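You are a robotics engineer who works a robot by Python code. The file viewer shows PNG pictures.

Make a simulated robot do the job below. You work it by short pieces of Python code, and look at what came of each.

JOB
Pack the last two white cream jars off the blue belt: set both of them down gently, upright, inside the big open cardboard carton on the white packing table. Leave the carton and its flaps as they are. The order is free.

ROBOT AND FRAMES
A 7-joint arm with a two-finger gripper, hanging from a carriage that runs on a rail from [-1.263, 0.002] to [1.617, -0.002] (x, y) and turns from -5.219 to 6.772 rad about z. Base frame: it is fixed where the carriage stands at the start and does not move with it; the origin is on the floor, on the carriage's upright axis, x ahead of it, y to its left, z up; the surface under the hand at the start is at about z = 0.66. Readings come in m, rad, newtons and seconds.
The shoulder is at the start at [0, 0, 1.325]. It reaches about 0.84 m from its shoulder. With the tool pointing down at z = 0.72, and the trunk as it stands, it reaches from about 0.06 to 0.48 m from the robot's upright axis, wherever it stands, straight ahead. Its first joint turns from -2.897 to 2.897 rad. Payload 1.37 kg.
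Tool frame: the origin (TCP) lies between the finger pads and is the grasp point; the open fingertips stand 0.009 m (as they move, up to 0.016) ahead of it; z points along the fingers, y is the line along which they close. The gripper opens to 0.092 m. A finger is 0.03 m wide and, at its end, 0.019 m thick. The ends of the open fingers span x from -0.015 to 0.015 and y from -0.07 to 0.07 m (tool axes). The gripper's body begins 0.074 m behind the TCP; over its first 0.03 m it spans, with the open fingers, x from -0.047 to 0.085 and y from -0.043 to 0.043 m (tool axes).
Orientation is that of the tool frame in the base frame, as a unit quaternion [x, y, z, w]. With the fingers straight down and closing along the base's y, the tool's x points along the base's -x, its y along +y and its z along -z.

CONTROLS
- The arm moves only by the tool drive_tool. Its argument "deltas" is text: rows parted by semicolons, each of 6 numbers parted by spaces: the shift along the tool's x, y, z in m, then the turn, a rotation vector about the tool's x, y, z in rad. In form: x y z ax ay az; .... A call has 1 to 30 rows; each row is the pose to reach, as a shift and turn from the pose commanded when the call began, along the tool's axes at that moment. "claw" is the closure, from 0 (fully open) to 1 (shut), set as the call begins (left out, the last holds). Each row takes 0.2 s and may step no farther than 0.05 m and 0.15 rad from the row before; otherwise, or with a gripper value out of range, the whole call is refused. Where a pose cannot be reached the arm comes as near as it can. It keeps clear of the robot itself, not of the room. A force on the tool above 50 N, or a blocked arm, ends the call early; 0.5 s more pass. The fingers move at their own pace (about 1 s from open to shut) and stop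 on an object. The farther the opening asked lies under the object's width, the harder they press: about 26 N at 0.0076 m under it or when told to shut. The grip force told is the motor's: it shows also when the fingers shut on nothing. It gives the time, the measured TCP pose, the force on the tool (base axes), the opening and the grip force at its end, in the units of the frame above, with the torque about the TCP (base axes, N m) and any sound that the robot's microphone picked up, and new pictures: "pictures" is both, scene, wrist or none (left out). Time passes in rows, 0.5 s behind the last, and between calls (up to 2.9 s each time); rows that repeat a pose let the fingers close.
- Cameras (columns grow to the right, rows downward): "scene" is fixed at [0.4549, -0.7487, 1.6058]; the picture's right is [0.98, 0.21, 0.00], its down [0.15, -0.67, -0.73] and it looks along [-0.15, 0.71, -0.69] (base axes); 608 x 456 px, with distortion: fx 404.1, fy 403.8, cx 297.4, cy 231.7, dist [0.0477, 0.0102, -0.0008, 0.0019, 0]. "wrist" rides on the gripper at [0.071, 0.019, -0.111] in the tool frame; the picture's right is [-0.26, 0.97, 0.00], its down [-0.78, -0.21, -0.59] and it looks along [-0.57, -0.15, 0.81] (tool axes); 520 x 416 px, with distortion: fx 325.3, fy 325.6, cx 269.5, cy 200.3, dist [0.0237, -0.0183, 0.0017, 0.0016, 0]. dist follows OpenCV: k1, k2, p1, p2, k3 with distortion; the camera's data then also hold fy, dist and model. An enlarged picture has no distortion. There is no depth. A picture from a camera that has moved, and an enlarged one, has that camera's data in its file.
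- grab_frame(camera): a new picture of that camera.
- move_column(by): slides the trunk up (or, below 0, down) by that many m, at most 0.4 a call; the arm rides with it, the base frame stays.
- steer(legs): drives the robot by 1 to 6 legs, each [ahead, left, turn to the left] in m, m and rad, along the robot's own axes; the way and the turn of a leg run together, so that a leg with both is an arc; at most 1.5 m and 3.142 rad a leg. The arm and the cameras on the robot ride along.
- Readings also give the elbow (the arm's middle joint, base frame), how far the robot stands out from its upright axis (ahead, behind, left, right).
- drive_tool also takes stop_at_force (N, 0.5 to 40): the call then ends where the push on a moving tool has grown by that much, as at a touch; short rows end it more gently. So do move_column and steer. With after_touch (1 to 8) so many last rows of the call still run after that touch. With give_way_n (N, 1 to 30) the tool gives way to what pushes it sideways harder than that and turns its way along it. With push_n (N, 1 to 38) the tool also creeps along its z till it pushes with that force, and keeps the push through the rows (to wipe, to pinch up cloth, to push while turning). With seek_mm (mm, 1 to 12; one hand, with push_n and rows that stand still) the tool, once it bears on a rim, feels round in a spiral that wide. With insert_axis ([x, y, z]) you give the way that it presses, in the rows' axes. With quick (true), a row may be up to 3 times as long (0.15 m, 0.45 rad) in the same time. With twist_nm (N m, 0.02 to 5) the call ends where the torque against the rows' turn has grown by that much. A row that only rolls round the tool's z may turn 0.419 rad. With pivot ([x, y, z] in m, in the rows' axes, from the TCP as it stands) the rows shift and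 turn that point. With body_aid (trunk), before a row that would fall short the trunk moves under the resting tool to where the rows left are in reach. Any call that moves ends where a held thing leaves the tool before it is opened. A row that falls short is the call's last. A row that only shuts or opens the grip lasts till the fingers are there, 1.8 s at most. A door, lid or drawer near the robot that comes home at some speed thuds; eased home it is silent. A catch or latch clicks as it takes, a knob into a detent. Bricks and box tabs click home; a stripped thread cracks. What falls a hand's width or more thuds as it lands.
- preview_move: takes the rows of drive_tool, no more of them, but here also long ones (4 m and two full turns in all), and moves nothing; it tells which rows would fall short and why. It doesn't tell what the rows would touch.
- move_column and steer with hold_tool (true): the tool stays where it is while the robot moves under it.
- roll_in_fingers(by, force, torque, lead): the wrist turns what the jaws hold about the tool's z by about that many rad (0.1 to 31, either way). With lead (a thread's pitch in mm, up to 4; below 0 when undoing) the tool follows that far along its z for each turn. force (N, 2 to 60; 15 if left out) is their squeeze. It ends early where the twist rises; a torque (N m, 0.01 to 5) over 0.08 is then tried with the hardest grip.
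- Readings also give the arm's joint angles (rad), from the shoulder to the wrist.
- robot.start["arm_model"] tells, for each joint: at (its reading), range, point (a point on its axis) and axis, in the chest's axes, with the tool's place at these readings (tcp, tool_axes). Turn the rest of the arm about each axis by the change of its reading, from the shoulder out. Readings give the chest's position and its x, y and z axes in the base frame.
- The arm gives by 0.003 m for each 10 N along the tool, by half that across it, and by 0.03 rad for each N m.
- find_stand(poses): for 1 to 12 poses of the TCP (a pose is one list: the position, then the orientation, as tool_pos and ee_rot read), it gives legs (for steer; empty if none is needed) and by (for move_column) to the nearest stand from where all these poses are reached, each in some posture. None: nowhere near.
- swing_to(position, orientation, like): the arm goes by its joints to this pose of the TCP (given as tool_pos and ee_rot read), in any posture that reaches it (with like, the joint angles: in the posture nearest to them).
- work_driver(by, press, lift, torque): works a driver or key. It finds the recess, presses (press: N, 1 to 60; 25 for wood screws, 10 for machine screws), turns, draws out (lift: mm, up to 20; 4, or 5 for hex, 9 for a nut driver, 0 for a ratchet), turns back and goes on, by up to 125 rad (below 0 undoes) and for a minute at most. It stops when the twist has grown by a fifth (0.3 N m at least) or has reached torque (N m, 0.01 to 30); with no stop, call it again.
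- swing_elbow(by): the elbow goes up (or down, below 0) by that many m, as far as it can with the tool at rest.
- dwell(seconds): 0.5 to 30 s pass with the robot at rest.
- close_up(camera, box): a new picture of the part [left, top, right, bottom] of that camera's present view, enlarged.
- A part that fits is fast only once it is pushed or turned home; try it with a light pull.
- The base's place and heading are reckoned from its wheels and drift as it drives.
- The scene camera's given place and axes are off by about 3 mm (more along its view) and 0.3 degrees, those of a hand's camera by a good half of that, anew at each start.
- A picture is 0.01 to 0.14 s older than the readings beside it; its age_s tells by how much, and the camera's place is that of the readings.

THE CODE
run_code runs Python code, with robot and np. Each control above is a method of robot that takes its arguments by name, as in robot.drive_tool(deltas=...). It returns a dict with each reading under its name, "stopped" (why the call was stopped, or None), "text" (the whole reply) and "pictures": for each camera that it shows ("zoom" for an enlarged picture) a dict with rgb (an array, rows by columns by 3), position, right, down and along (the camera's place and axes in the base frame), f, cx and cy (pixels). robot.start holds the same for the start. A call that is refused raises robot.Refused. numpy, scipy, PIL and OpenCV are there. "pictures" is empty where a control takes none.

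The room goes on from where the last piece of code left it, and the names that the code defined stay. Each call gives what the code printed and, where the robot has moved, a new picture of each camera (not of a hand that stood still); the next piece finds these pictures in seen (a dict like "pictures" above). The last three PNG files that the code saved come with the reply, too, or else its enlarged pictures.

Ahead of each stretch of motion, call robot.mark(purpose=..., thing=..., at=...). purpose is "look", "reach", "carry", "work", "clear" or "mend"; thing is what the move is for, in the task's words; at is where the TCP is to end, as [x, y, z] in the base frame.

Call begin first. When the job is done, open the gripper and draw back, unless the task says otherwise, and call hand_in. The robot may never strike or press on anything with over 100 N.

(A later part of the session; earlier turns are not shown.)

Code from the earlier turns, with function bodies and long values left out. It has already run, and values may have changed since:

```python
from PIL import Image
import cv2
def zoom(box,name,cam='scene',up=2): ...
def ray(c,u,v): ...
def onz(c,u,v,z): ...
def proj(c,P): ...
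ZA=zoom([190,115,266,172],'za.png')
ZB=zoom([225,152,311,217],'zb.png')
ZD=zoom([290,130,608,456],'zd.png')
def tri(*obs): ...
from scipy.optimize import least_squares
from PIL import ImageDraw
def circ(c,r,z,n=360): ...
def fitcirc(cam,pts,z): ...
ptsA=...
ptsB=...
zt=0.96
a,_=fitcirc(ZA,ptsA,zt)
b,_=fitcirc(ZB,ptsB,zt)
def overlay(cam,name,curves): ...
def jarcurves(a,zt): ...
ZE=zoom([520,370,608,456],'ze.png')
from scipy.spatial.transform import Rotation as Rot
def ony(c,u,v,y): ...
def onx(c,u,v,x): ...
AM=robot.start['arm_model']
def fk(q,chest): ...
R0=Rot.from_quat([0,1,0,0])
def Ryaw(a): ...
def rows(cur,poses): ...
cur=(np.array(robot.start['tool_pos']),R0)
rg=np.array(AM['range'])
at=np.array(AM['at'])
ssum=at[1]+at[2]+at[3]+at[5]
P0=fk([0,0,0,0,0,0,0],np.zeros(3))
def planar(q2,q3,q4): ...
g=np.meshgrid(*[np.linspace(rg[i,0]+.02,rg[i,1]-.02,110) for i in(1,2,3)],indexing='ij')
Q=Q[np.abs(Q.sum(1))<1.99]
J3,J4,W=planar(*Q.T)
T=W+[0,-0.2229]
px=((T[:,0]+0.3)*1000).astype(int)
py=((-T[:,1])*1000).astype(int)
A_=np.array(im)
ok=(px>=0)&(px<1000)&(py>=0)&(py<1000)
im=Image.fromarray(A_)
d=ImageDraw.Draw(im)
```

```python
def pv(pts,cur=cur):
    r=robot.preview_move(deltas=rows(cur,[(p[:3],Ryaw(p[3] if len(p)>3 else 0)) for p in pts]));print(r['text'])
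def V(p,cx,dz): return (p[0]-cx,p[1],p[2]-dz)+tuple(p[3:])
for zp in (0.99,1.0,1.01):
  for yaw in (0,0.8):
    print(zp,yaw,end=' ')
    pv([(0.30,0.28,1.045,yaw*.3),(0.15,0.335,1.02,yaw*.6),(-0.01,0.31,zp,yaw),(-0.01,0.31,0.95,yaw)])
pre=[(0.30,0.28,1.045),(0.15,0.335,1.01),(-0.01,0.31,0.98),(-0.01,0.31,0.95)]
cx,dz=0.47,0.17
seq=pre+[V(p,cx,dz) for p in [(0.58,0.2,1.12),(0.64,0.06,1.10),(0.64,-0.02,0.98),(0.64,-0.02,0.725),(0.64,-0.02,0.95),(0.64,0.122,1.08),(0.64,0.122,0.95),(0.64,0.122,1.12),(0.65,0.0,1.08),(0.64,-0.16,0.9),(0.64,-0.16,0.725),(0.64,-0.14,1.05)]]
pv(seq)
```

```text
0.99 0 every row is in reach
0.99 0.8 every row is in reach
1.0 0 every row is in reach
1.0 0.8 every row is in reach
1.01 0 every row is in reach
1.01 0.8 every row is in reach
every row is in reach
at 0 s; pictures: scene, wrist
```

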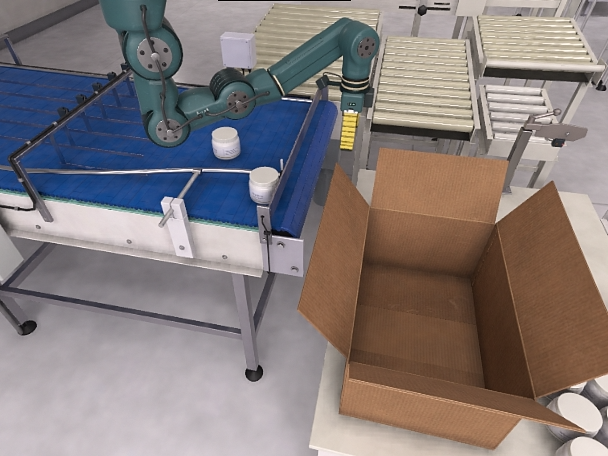

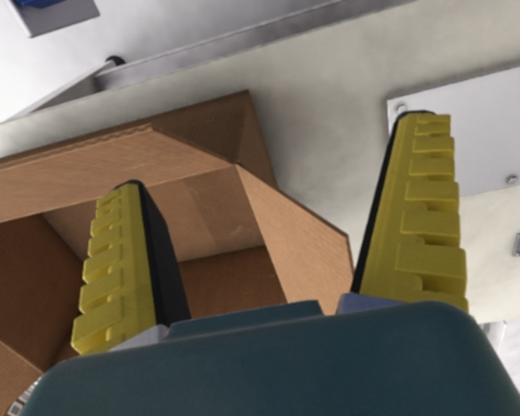

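```python
from scipy.interpolate import BSpline
def path(ctrl,vmax=0.045,acc=0.012,dec=None,v0=0,v1=0):
    """smooth B-spline over control points (x,y,z,yaw); step sizes ramp up and down"""
    C=np.array([list(c)+[0]*(4-len(c)) for c in ctrl],float);k=min(3,len(C)-1);dec=dec or acc
    t=np.r_[[0]*k,np.linspace(0,1,len(C)-k+1),[1]*k];S=BSpline(t,C,k)(np.linspace(0,1,1500))
    s=np.r_[0,np.cumsum(np.linalg.norm(np.diff(S[:,:3],axis=0),axis=1))];L=s[-1]
    for n in range(1,200):
        i=np.arange(n);v=np.minimum(np.minimum(v0+acc*(i+.7),v1+dec*(n-i-.4)),vmax)
        if v.sum()>=L:break
    ss=np.cumsum(v)*L/v.sum()
    return np.stack([np.interp(ss,s,S[:,j]) for j in range(4)],1)
CMD=np.r_[robot.start['tool_pos'],0.]
def dl(P): return rows((CMD[:3],Ryaw(CMD[3])),[(p[:3],Ryaw(p[3])) for p in P])
def go(P,**k):
    global CMD,last
    last=robot.drive_tool(deltas=dl(P),**k)
    CMD=np.array(P[-1]) if not last['stopped'] else np.r_[last['tool_pos'],P[-1][3]]
    print(last['text']);return last
P=path([CMD,(0.29,0.265,1.042),(0.14,0.315,1.02),(-0.009,0.308,1.005)])
t=robot.preview_move(deltas=dl(P))['text'];print(len(P),t)
if t.startswith('every'):
    robot.mark(purpose='reach',thing='white cream jar',at=[-0.009,0.308,0.952])
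    go(P,claw=0)
```

```text
13 would fall short: row 4, 5, 6, 7, 8, 9, 10, 11, 12, 13 (row 4: joint 3, 6 at its end (1 is at the shoulder); short by 0.045 m and 0.0 rad; another posture of the arm reaches the last pose; with body_aid the robot looks for a place from which the rows are in reach)
at 0 s; pictures: scene, wrist
```

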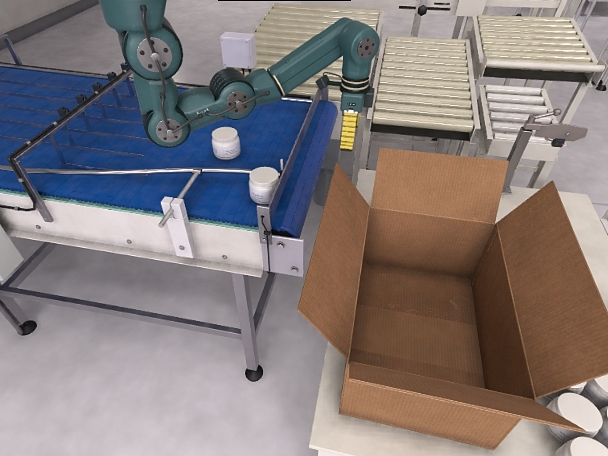

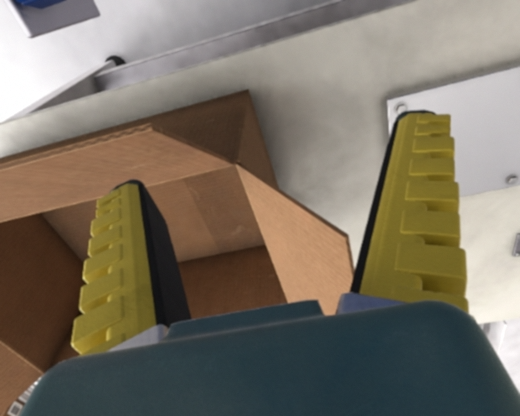

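```python
P=path([CMD,(0.315,0.29,1.035),(0.14,0.345,1.008),(-0.009,0.308,0.998)])
print(np.c_[P,np.hypot(P[:,0],P[:,1])])
t=robot.preview_move(deltas=dl(P))['text'];print(len(P),t)
if t.startswith('every'):
    robot.mark(purpose='reach',thing='white cream jar',at=[-0.009,0.308,0.952])
    go(P,claw=0)
```

```text
[[ 0.3823  0.1976  1.0683  0.      0.4304]
 [ 0.3705  0.2115  1.0633  0.      0.4266]
 [ 0.3495  0.2315  1.0556  0.      0.4193]
 [ 0.3175  0.2553  1.0461  0.      0.4074]
 [ 0.2821  0.2754  1.0374  0.      0.3942]
 [ 0.2445  0.2916  1.0296  0.      0.3806]
 [ 0.2055  0.3041  1.0226  0.      0.367 ]
 [ 0.1653  0.313   1.0163  0.      0.3539]
 [ 0.1243  0.3181  1.0108  0.      0.3416]
 [ 0.083   0.3196  1.006   0.      0.3302]
 [ 0.0433  0.3172  1.0021  0.      0.3201]
 [ 0.0148  0.3131  0.9997  0.      0.3135]
 [-0.0025  0.3095  0.9984  0.      0.3096]
 [-0.009   0.308   0.998   0.      0.3081]]
14 every row is in reach
time_s: 3.2
tool_pos: [-0.0098, 0.3093, 1.0003]
ee_rot: [0.0, 1.0, 0.0, 0.001]
force: [-0.3, -0.5, -0.5]
torque: [0.02, -0.02, -0.02]
gripper_width: 0.0919
gripper_force: 0.2
joint angles: [-1.799, -0.848, 1.676, 1.143, -0.003, -1.97, 1.798]
elbow: [-0.0064, 0.0191, 1.1413]
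joints allow a turn about the tool's z of: [1.222, -4.712]
trunk travel left (down, up): [-0.364, 0.296]
robot x, y, heading: [0.0021, -0.004, -0.002]
stands out: [0.33, 0.111, 0.38, 0.192]
chest position: [0.0009, -0.0001, 1.3245]
chest axes: [[1.0, 0.0, -0.0001], [0.0, 1.0, 0.0], [0.0001, 0.0, 1.0]]
at 3 s; pictures: scene, wrist
```

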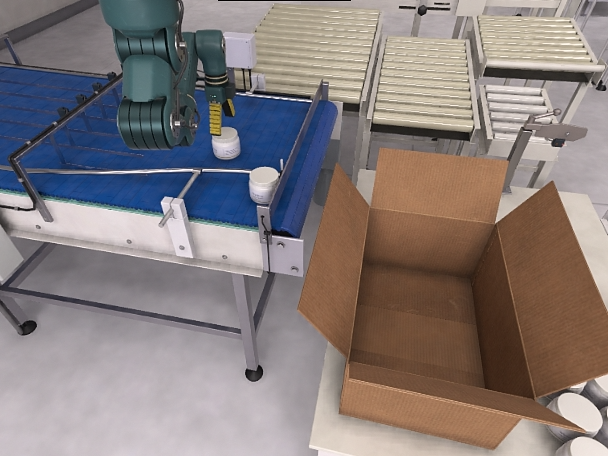

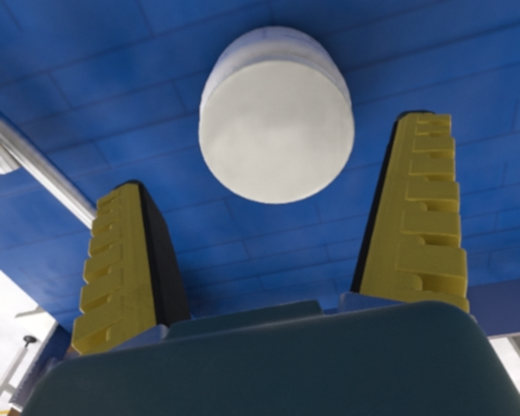

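```python
W1=robot.grab_frame(camera='wrist')['pictures']['wrist']
from scipy.ndimage import map_coordinates
def lid_edge(cam,c,r,z,span=9,ch=0,minjump=25):
    img=cv2.GaussianBlur(cam['rgb'][:,:,ch].astype(float),(0,0),0.8)
    cam=dict(cam);cam['up']=1
    E=proj(cam,circ(c,r,z,90));m=E.mean(0);out=[]
    for e in E[:-1]:
        n=(e-m)/np.linalg.norm(e-m);t=np.arange(-span,span,0.1);p=e+t[:,None]*n
        v=map_coordinates(img,[p[:,1],p[:,0]],order=3,mode='nearest');g=np.gradient(v,t);i=g.argmin()
        if -g[i]>minjump: out.append(p[i])
    return np.array(out)
def fitrob(cam,pts,z):
    P=np.array([onz(cam,u,v,z)[:2] for u,v in pts])
    r=least_squares(lambda p:np.linalg.norm(P-p[:2],axis=1)-p[2],[*P.mean(0),0.04],loss='cauchy',f_scale=0.0003)
    return r.x,np.median(np.abs(r.fun))
man=[(199,135),(207,100),(235,71),(275,60),(320,72),(346,100),(354,130),(340,172),(310,197),(275,203),(240,196),(210,170)]
c,_=fitcirc(W1,man,0.957);print(c,_)
E=lid_edge(W1,c,c[2],0.957,span=4);E=np.r_[E[E[:,1]>118],np.array(man[1:6],float)];print(len(E))
for z in(.948,.952,.955,.958,.962): print(z,fitrob(W1,E,z),fitcirc(ZA,ptsA,z)[0])
W1u=dict(W1);W1u['up']=2
c=fitrob(W1,E,.957)[0]
overlay(W1u,'ow.png',[(circ(c,c[2],.957),'red'),(circ(c,.043,.932),'lime'),(circ(c,.043,.892),'lime')])
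ZF=zoom([180,90,280,170],'zf.png')
print(W1['position'])
```

```text
[-0.0071  0.314   0.0396] 0.0005859503831901619
59
0.948 (array([-0.003 ,  0.3129,  0.0419]), np.float64(4.544212850716295e-05)) [-0.0152  0.3223  0.04  ]
0.952 (array([-0.0049,  0.3133,  0.0409]), np.float64(4.442318363990366e-05)) [-0.0124  0.3157  0.0397]
0.955 (array([-0.0064,  0.3137,  0.0401]), np.float64(4.365514417118549e-05)) [-0.0102  0.3109  0.0396]
0.958 (array([-0.0078,  0.314 ,  0.0393]), np.float64(4.288365033628533e-05)) [-0.0081  0.306   0.0394]
0.962 (array([-0.0097,  0.3144,  0.0383]), np.float64(4.1849668258472916e-05)) [-0.0052  0.2995  0.0391]
zf.png 2312.4 688.4 806.0 (454, 608, 3)
[-0.0803  0.3302  1.11  ]
at 3 s; pictures: ow.png, zf.png
```

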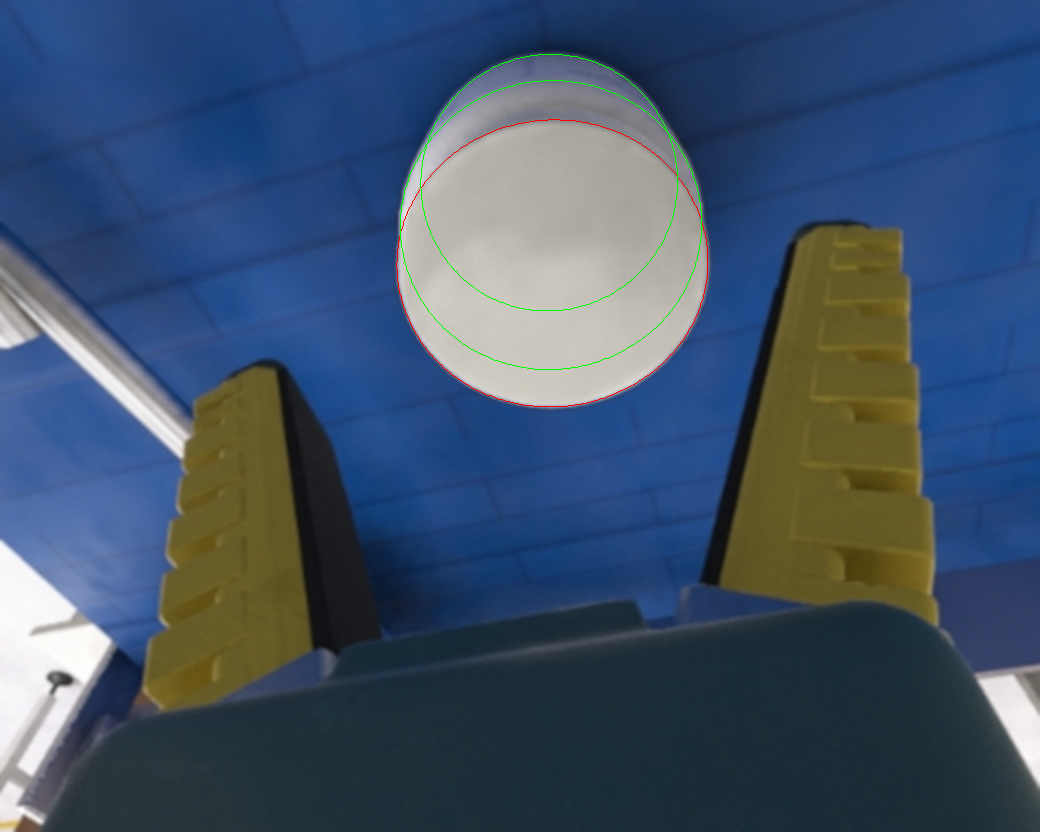

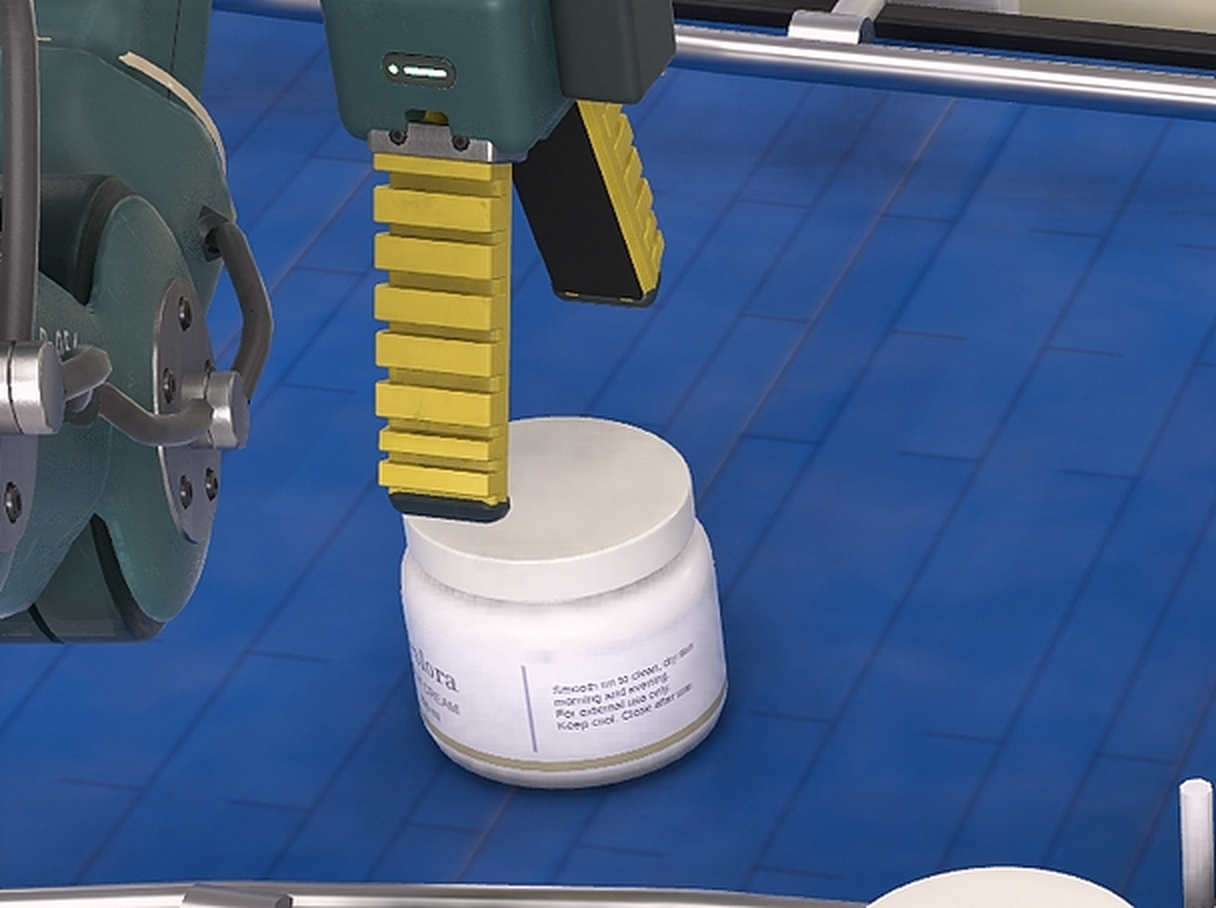

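```python
r=robot.grab_frame(camera='wrist');print(r['text'])
tp=np.array(r.get('tool_pos',last['tool_pos']))
ZG=zoom([60,160,260,360],'zg.png','wrist');ZH=zoom([300,100,520,320],'zh.png','wrist')
for n,(u,v),dx in (('R tip',(792,242),-.015),('R base',(701,580),-.015),('L tip far',(331,442),.015),('L base far',(381,636),.015),('L yel tip',(277,370),-.015),('L yel base',(314,650),-.015),('R yel tip',(799,243),-.015),('R yel base',(720,585),-.015)):
    print(n,onx(W1u,u,v,tp[0]+dx)-tp)
for n,(u,v),dx in (('far pad tip L',(553,292),-.015),('far pad tip R',(645,297),.015),('far pad base R',(577,102),.015),('near tip R',(510,510),.015),('near tip L',(384,503),-.015)):
    print(n,onx(ZF,u,v,tp[0]+dx)-tp, onz(ZF,u,v,tp[2]-.007)-tp)
```

```text
taken
zg.png 683.0 489.1 84.6 (417, 520, 3)
zh.png 619.6 3.7 190.6 (417, 520, 3)
R tip [-0.015   0.052   0.0004]
R base [-0.015   0.0226  0.0675]
L tip far [ 0.015  -0.0551 -0.0131]
L base far [ 0.015  -0.0296  0.0451]
L yel tip [-0.015  -0.0482  0.0014]
L yel base [-0.015  -0.0197  0.0681]
R yel tip [-0.015   0.0528  0.0014]
R yel base [-0.015   0.0243  0.0685]
far pad tip L [-0.015   0.0576 -0.017 ] [-0.0073  0.0397 -0.007 ]
far pad tip R [ 0.015   0.0507 -0.0116] [ 0.0184  0.0424 -0.007 ]
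far pad base R [0.015  0.0199 0.0595] [-0.0397  0.1511 -0.007 ]
near tip R [ 0.015  -0.0588 -0.0159] [ 0.0215 -0.0731 -0.007 ]
near tip L [-0.015  -0.0694 -0.0116] [-0.0114 -0.0768 -0.007 ]
at 3 s; pictures: zg.png, zh.png
```

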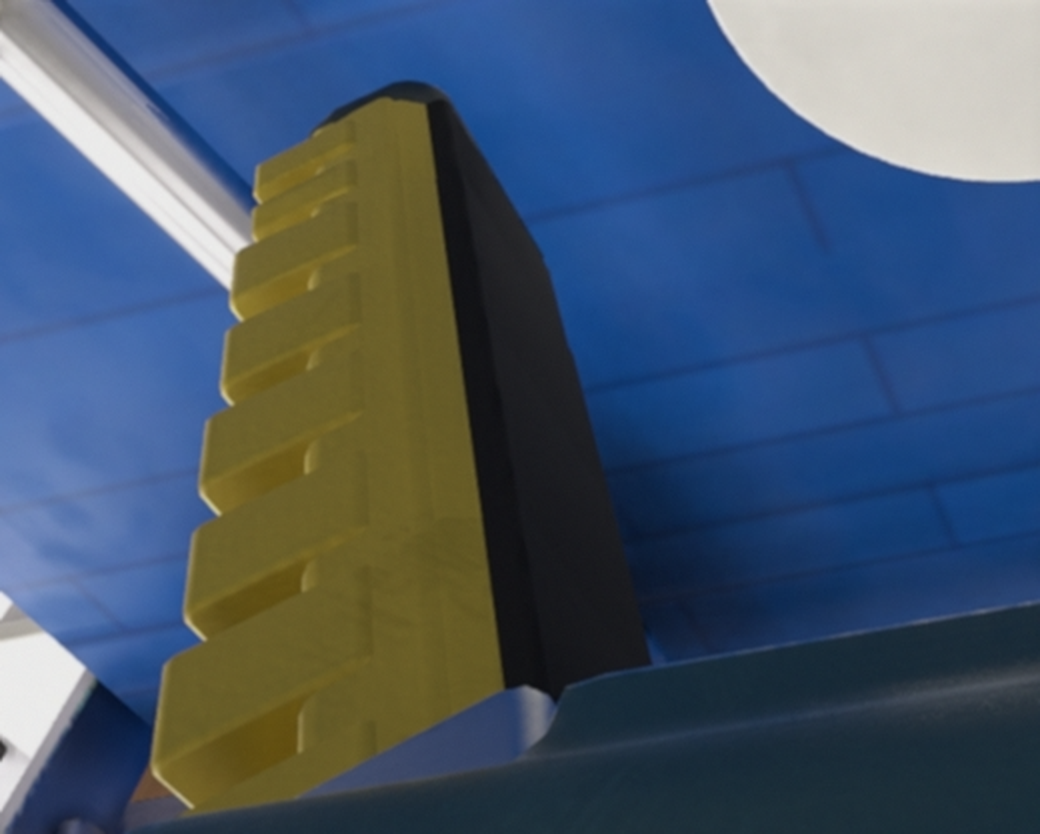

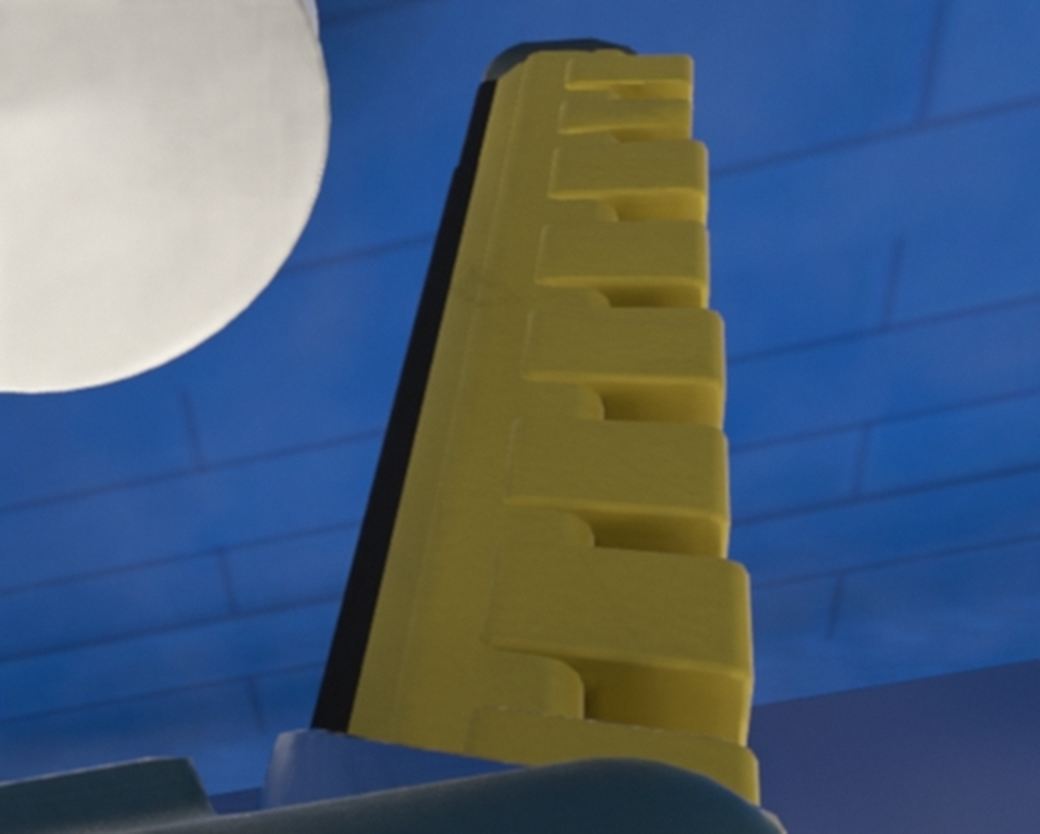

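```python
robot.mark(purpose='reach',thing='white cream jar',at=[-0.008,0.310,0.946])
P=path([CMD,(-0.008,0.310,0.98),(-0.008,0.310,0.946)],acc=0.007,dec=0.005)
go(P)
if not last['stopped'] and abs(last['force'][2])<4:
    go([CMD],claw=1)
ZF=zoom([185,100,275,168],'zf.png')
```

```text
time_s: 4.7
tool_pos: [-0.0079, 0.3103, 0.9475]
ee_rot: [0.0, 1.0, -0.001, 0.0]
force: [0.4, 0.8, 0.0]
torque: [0.01, 0.04, 0.0]
gripper_width: 0.0919
gripper_force: 0.1
joint angles: [-1.794, -0.838, 1.571, 1.101, 0.0, -1.834, 1.794]
elbow: [-0.005, 0.0136, 1.1268]
joints allow a turn about the tool's z of: [1.222, -4.712]
trunk travel left (down, up): [-0.364, 0.296]
robot x, y, heading: [0.0021, -0.004, -0.002]
stands out: [0.33, 0.109, 0.381, 0.191]
chest position: [0.001, -0.0001, 1.3245]
chest axes: [[1.0, 0.0, 0.0], [0.0, 1.0, 0.0], [0.0, 0.0, 1.0]]
time_s: 5.8
tool_pos: [-0.0087, 0.311, 0.9469]
ee_rot: [0.0, 1.0, 0.001, 0.0]
force: [1.0, 1.3, 0.2]
mean force: [-0.28, 0.39, -0.05]
torque: [0.03, 0.02, -0.03]
gripper_width: 0.0812
gripper_force: 23.3
joint angles: [-1.796, -0.84, 1.571, 1.103, 0.0, -1.833, 1.796]
elbow: [-0.005, 0.0136, 1.1268]
joints allow a turn about the tool's z of: [1.222, -4.712]
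trunk travel left (down, up): [-0.364, 0.296]
robot x, y, heading: [0.0021, -0.004, -0.002]
stands out: [0.33, 0.11, 0.37, 0.191]
chest position: [0.001, -0.0001, 1.3245]
chest axes: [[1.0, 0.0, 0.0], [0.0, 1.0, 0.0], [0.0, 0.0, 1.0]]
zf.png 2718.4 755.9 881.2 (454, 608, 3)
at 6 s; pictures: scene, wrist, zf.png
```

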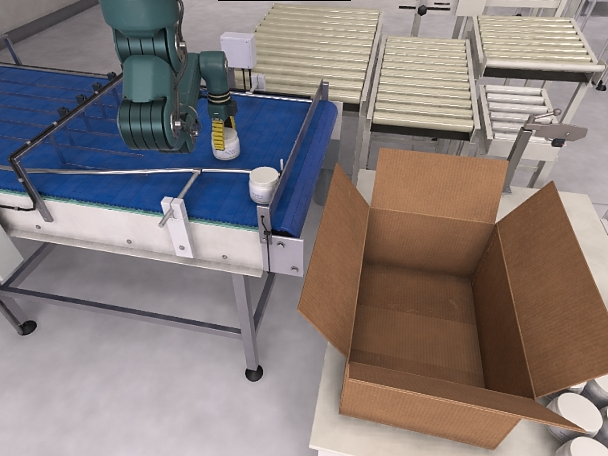

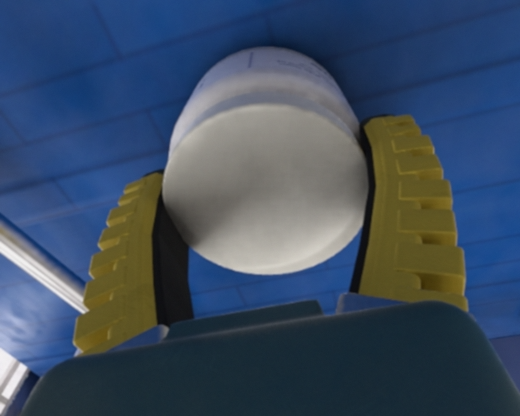

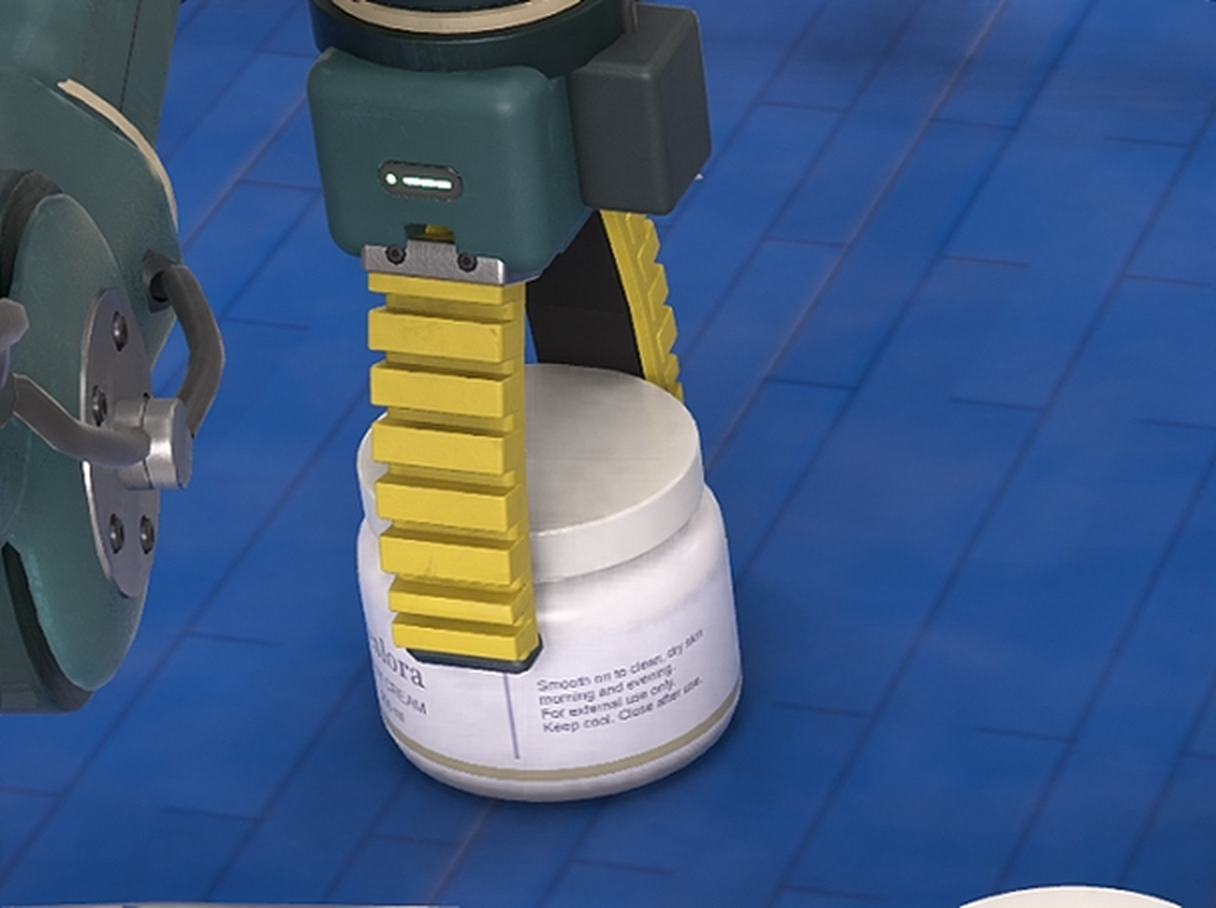

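```python
WG=seen['wrist']
robot.mark(purpose='carry',thing='white cream jar',at=[0.635,-0.02,0.732])
last=robot.move_column(by=0.17);print(last['text']);CMD[2]+=0.17
```

```text
time_s: 7.7
tool_pos: [-0.0084, 0.3102, 0.9629]
ee_rot: [0.0, 1.0, 0.001, 0.0]
force: [0.3, -0.2, -2.4]
torque: [0.04, 0.01, 0.01]
gripper_width: 0.0812
gripper_force: 23.0
joint angles: [-1.796, -0.841, 1.597, 1.121, 0.0, -1.876, 1.798]
elbow: [-0.0033, 0.0151, 1.1335]
out of reach, approached as far as the arm can: row 1
trunk travel left (down, up): [-0.364, 0.296]
robot x, y, heading: [0.0021, -0.004, -0.002]
stands out: [0.33, 0.11, 0.37, 0.191]
chest position: [0.001, -0.0002, 1.3245]
chest axes: [[1.0, 0.0, 0.0], [0.0, 1.0, -0.0001], [0.0, 0.0001, 1.0]]
at 8 s; pictures: scene, wrist
```

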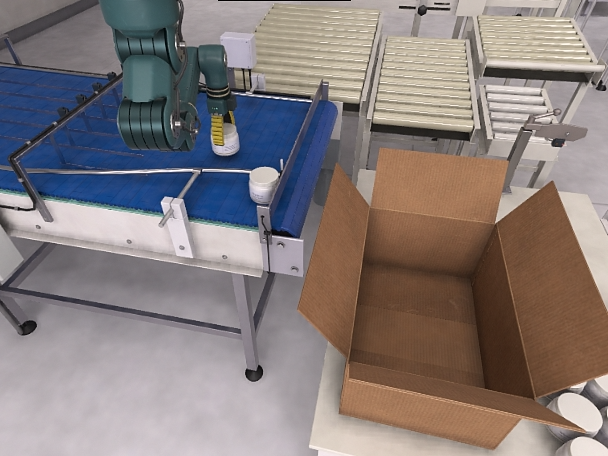

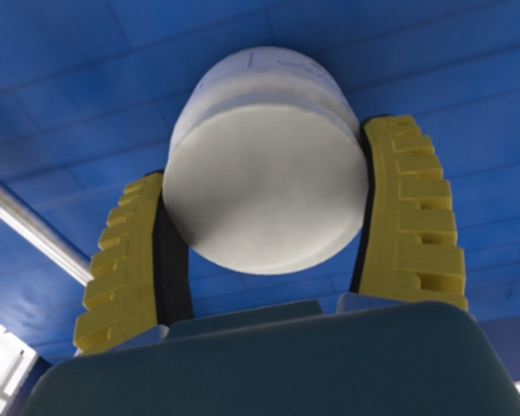

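```python
print({k:v for k,v in last.items() if k not in('text','pictures')})
print(seen['wrist']['position'],WG['position'])
CMD=np.array([-0.008,0.310,0.962,0])
for dz in (0.01,0.03,0.04,0.05,0.06,0.1,0.155):
    print(dz,robot.preview_move(deltas='0 0 %f 0 0 0'%-dz)['text'])
print(robot.find_stand(poses=[[-0.008,0.31,1.116,0,1,0,0],[-0.008,0.31,0.962,0,1,0,0]])['text'])
print(robot.find_stand(poses=[[0.635,-0.02,1.116,0,1,0,0],[0.635,-0.02,0.725,0,1,0,0]])['text'])
```

```text
{'stopped': None, 'time_s': 7.7, 'tool_pos': [-0.0084, 0.3102, 0.9629], 'ee_rot': [0.0, 1.0, 0.001, 0.0], 'force': [0.3, -0.2, -2.4], 'torque': [0.04, 0.01, 0.01], 'gripper_width': 0.0812, 'gripper_force': 23.0, 'joint angles': [-1.796, -0.841, 1.597, 1.121, 0.0, -1.876, 1.798], 'elbow': [-0.0033, 0.0151, 1.1335], 'out of reach, approached as far as the arm can': 'row 1', 'trunk travel left (down, up)': [-0.364, 0.296], 'robot x, y, heading': [0.0021, -0.004, -0.002], 'stands out': [0.33, 0.11, 0.37, 0.191], 'chest position': [0.001, -0.0002, 1.3245], 'chest axes': [[1.0, 0.0, 0.0], [0.0, 1.0, -0.0001], [0.0, 0.0001, 1.0]]}
[-0.08    0.3304  1.0728] [-0.0796  0.3298  1.0569]
0.01 every row is in reach
0.03 every row is in reach
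0.04 every row is in reach
0.05 every row is in reach
0.06 would fall short: row 1 (row 1: joint 3, 6 at its end (1 is at the shoulder); short by 0.012 m and 0.0 rad; the last pose is in reach with the trunk moved by 0.05 m; with body_aid the robot looks for a place from which the rows are in reach)
0.1 would fall short: row 1 (row 1: joint 3, 6 at its end (1 is at the shoulder); short by 0.052 m and 0.0 rad; the last pose is in reach with the trunk moved by 0.1 m; with body_aid the robot looks for a place from which the rows are in reach)
0.155 would fall short: row 1 (row 1: joint 3, 6 at its end (1 is at the shoulder); short by 0.108 m and 0.0 rad; the last pose is in reach with the trunk moved by 0.15 m; with body_aid the robot looks for a place from which the rows are in reach)
legs: []
by: 0.2
legs: [[0.3014, -0.0004, 0.0]]
by: 0.1
at 8 s; pictures: scene, wrist
```

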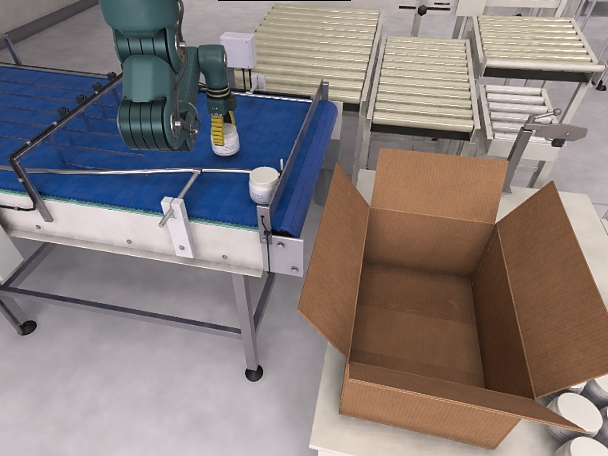

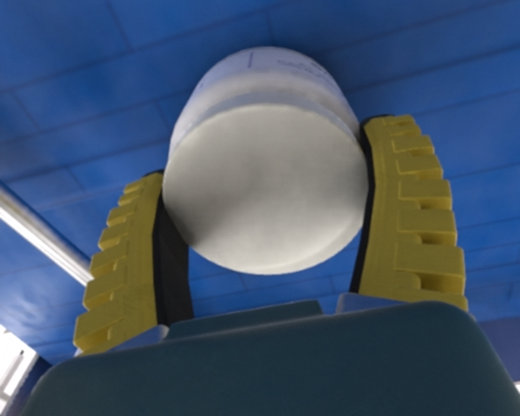

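```python
robot.mark(purpose='carry',thing='white cream jar',at=[0.635,-0.02,0.732])
last=robot.move_column(by=0.16);print(last['text'])
```

```text
time_s: 10.3
tool_pos: [-0.0103, 0.3101, 1.123]
ee_rot: [0.0, 1.0, 0.001, 0.0]
force: [-1.0, 0.3, -2.8]
torque: [0.02, -0.01, 0.03]
gripper_width: 0.0812
gripper_force: 23.7
joint angles: [-1.798, -0.848, 1.609, 1.112, 0.0, -1.871, 1.798]
elbow: [-0.0041, 0.0151, 1.2897]
trunk travel left (down, up): [-0.524, 0.136]
robot x, y, heading: [0.0021, -0.004, -0.002]
stands out: [0.33, 0.11, 0.37, 0.192]
chest position: [0.001, -0.0003, 1.4833]
chest axes: [[1.0, 0.0, 0.0], [0.0, 1.0, -0.0001], [0.0, 0.0001, 1.0]]
at 10 s; pictures: scene, wrist
```

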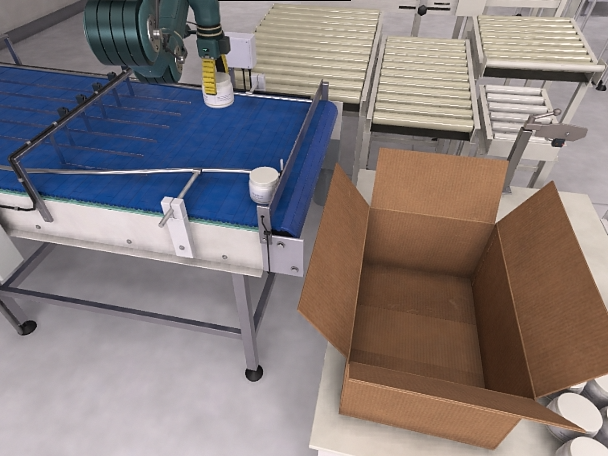

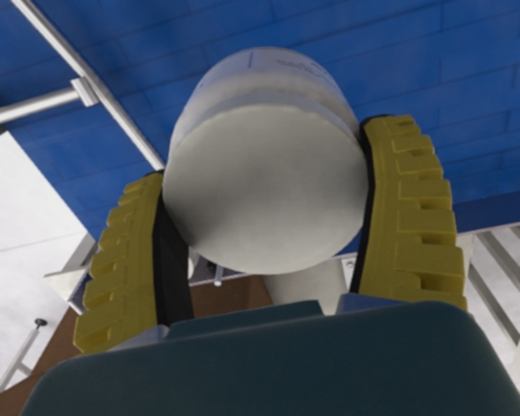

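```python
CMD=np.array([-0.009,0.310,1.122,0])
W2=seen['wrist']
ZI=zoom([0,20,190,172],'zi.png','wrist');ZJ=zoom([165,145,265,220],'zj.png')
def pw(pts): print(robot.preview_move(deltas=dl(np.array([list(p)+[0]*(4-len(p)) for p in pts])))['text'])
for cx in (0.34,0.355,0.37,0.385):
    seq=[(0.5,0.24,1.122),(0.6,0.07,1.10),(0.61,-0.08,0.95),(0.61,-0.115,0.8),(0.61,-0.115,0.72),(0.61,-0.1,0.9),(0.58,0.0,1.03),(0.5,0.12,1.075),(0.35,0.18,1.075),(0.23,0.16,1.05),(0.17,0.122,1.0),(0.17,0.122,0.945),(0.17,0.122,1.04),(0.25,0.17,1.11),(0.37,0.18,1.12),(0.5,0.13,1.12,-.5),(0.6,0.02,1.05,-1.2),(0.62,-0.01,0.9,-1.57),(0.62,-0.01,0.72,-1.57)]
    print(cx,end=' ');pw([V(p,cx,0) for p in seq])
```

```text
zi.png 888.5 736.7 493.7 (417, 520, 3)
zj.png 2450.9 802.3 524.8 (454, 608, 3)
0.34 every row is in reach
0.355 every row is in reach
0.37 every row is in reach
0.385 every row is in reach
at 10 s; pictures: scene, wrist, zi.png, zj.png
```

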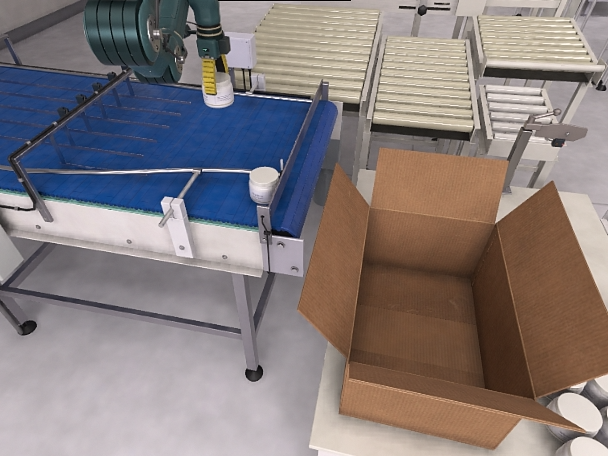

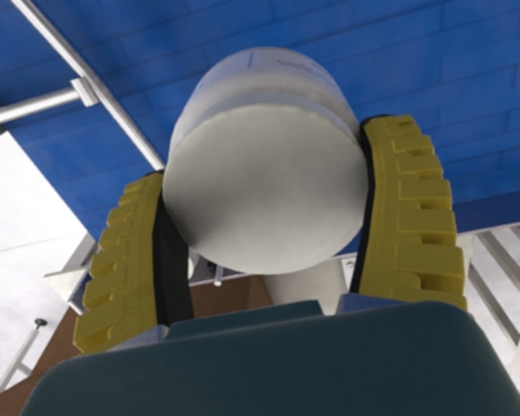

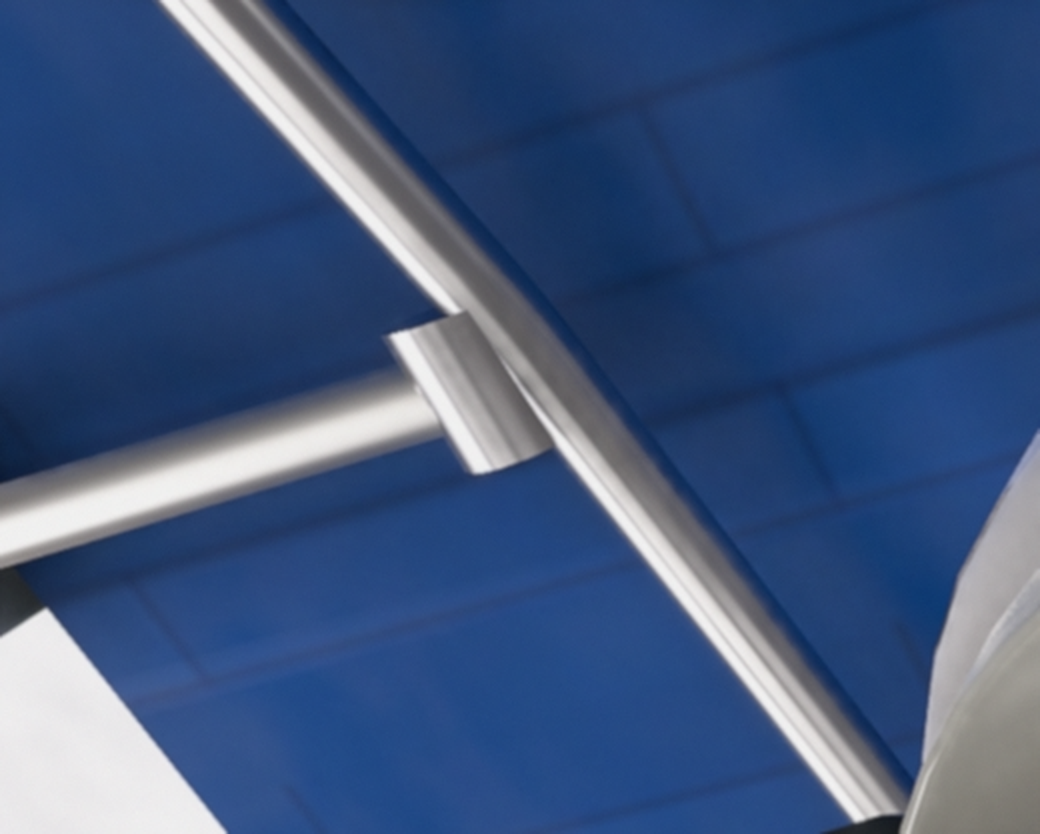

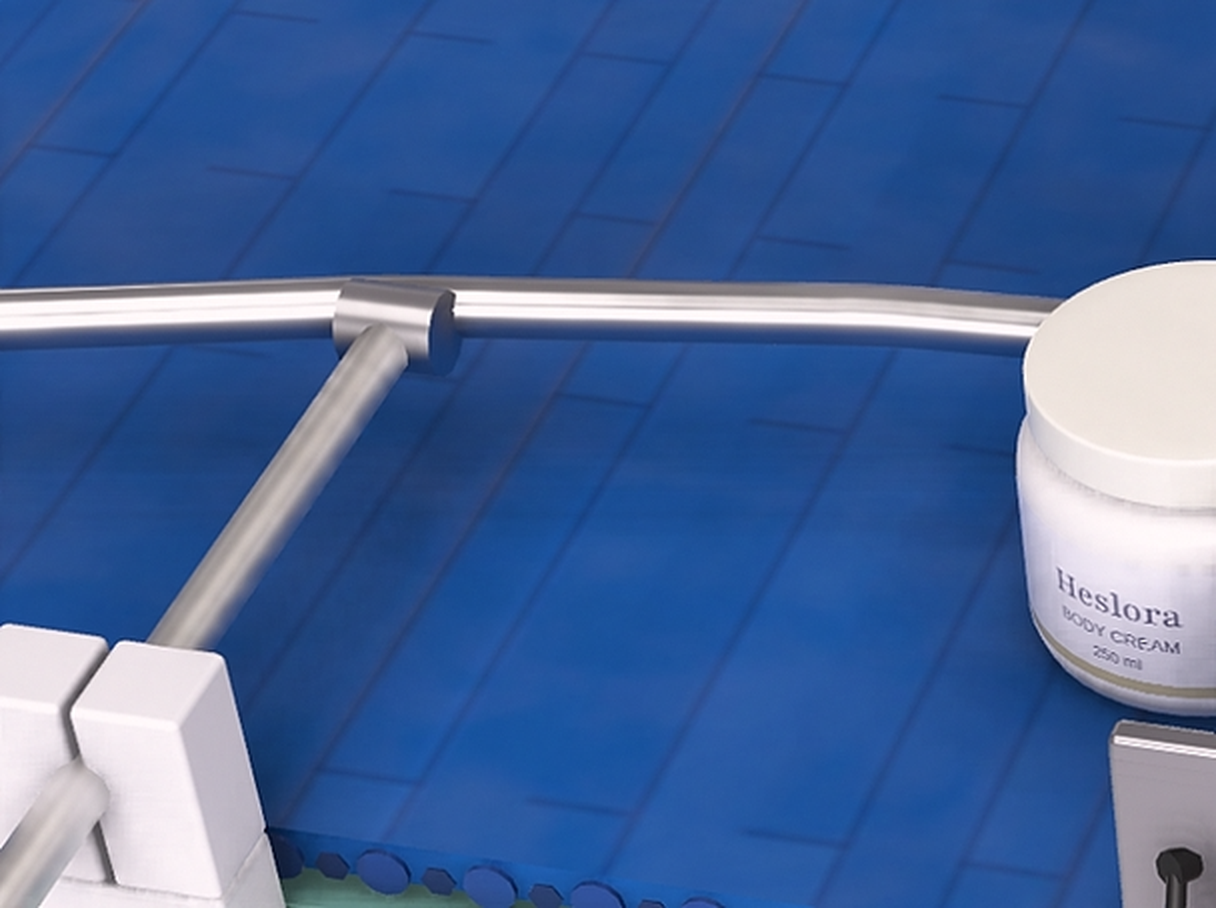

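```python
print('clamp',tri((ZI,472,385),(ZJ,397,326)))
robot.mark(purpose='carry',thing='white cream jar',at=[0.612,-0.12,0.732])
last=robot.steer(legs=[[0.365,0,0]]);print(last['text'])
```

```text
clamp (array([-0.0338,  0.1384,  0.9234]), [0.0012, 0.0012])
time_s: 12.7
tool_pos: [0.3535, 0.3111, 1.1223]
ee_rot: [0.001, 1.0, 0.001, 0.0]
force: [0.8, 0.8, -3.0]
torque: [0.0, 0.01, 0.0]
gripper_width: 0.0812
gripper_force: 23.4
joint angles: [-1.798, -0.848, 1.611, 1.112, -0.002, -1.873, 1.798]
elbow: [0.3628, 0.0159, 1.2947]
trunk travel left (down, up): [-0.523, 0.137]
robot x, y, heading: [0.3668, 0.0009, -0.002]
stands out: [0.33, 0.11, 0.37, 0.192]
chest position: [0.3629, -0.0009, 1.4837]
chest axes: [[1.0, -0.0029, 0.0], [0.0029, 1.0, -0.0001], [0.0, 0.0001, 1.0]]
at 13 s; pictures: scene, wrist
```

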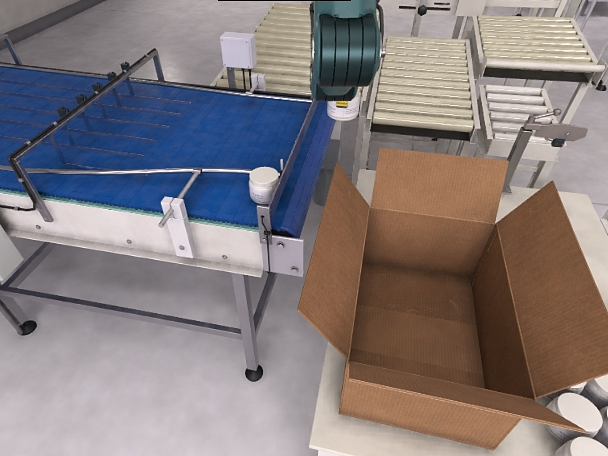

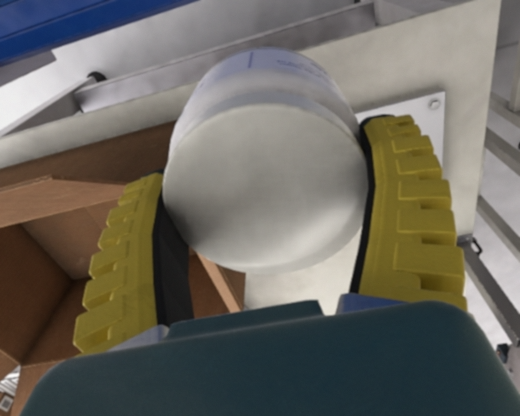

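```python
ZK=zoom([340,250,500,395],'zk0.png')
a=ZK['rgb'].astype(float);a=np.clip(a/np.percentile(a[100:350,150:450],99)*230,0,255).astype('uint8')
ZK2=dict(ZK);ZK2['rgb']=a
overlay(ZK2,'zk.png',[(circ((0.612,-0.11),.04,.665),'lime'),(circ((0.625,0.02),.04,.668),'cyan')])
print([onz(ZD,u,v,.667) for u,v in((530,490),(855,543),(510,612),(872,680))])
```

```text
zk0.png 1275.2 -77.5 -57.2 (454, 608, 3)
[array([ 0.4759, -0.0376,  0.667 ]), array([ 0.79  , -0.0331,  0.667 ]), array([ 0.4726, -0.1788,  0.667 ]), array([ 0.7912, -0.1773,  0.667 ])]
at 13 s; pictures: zk0.png, zk.png
```

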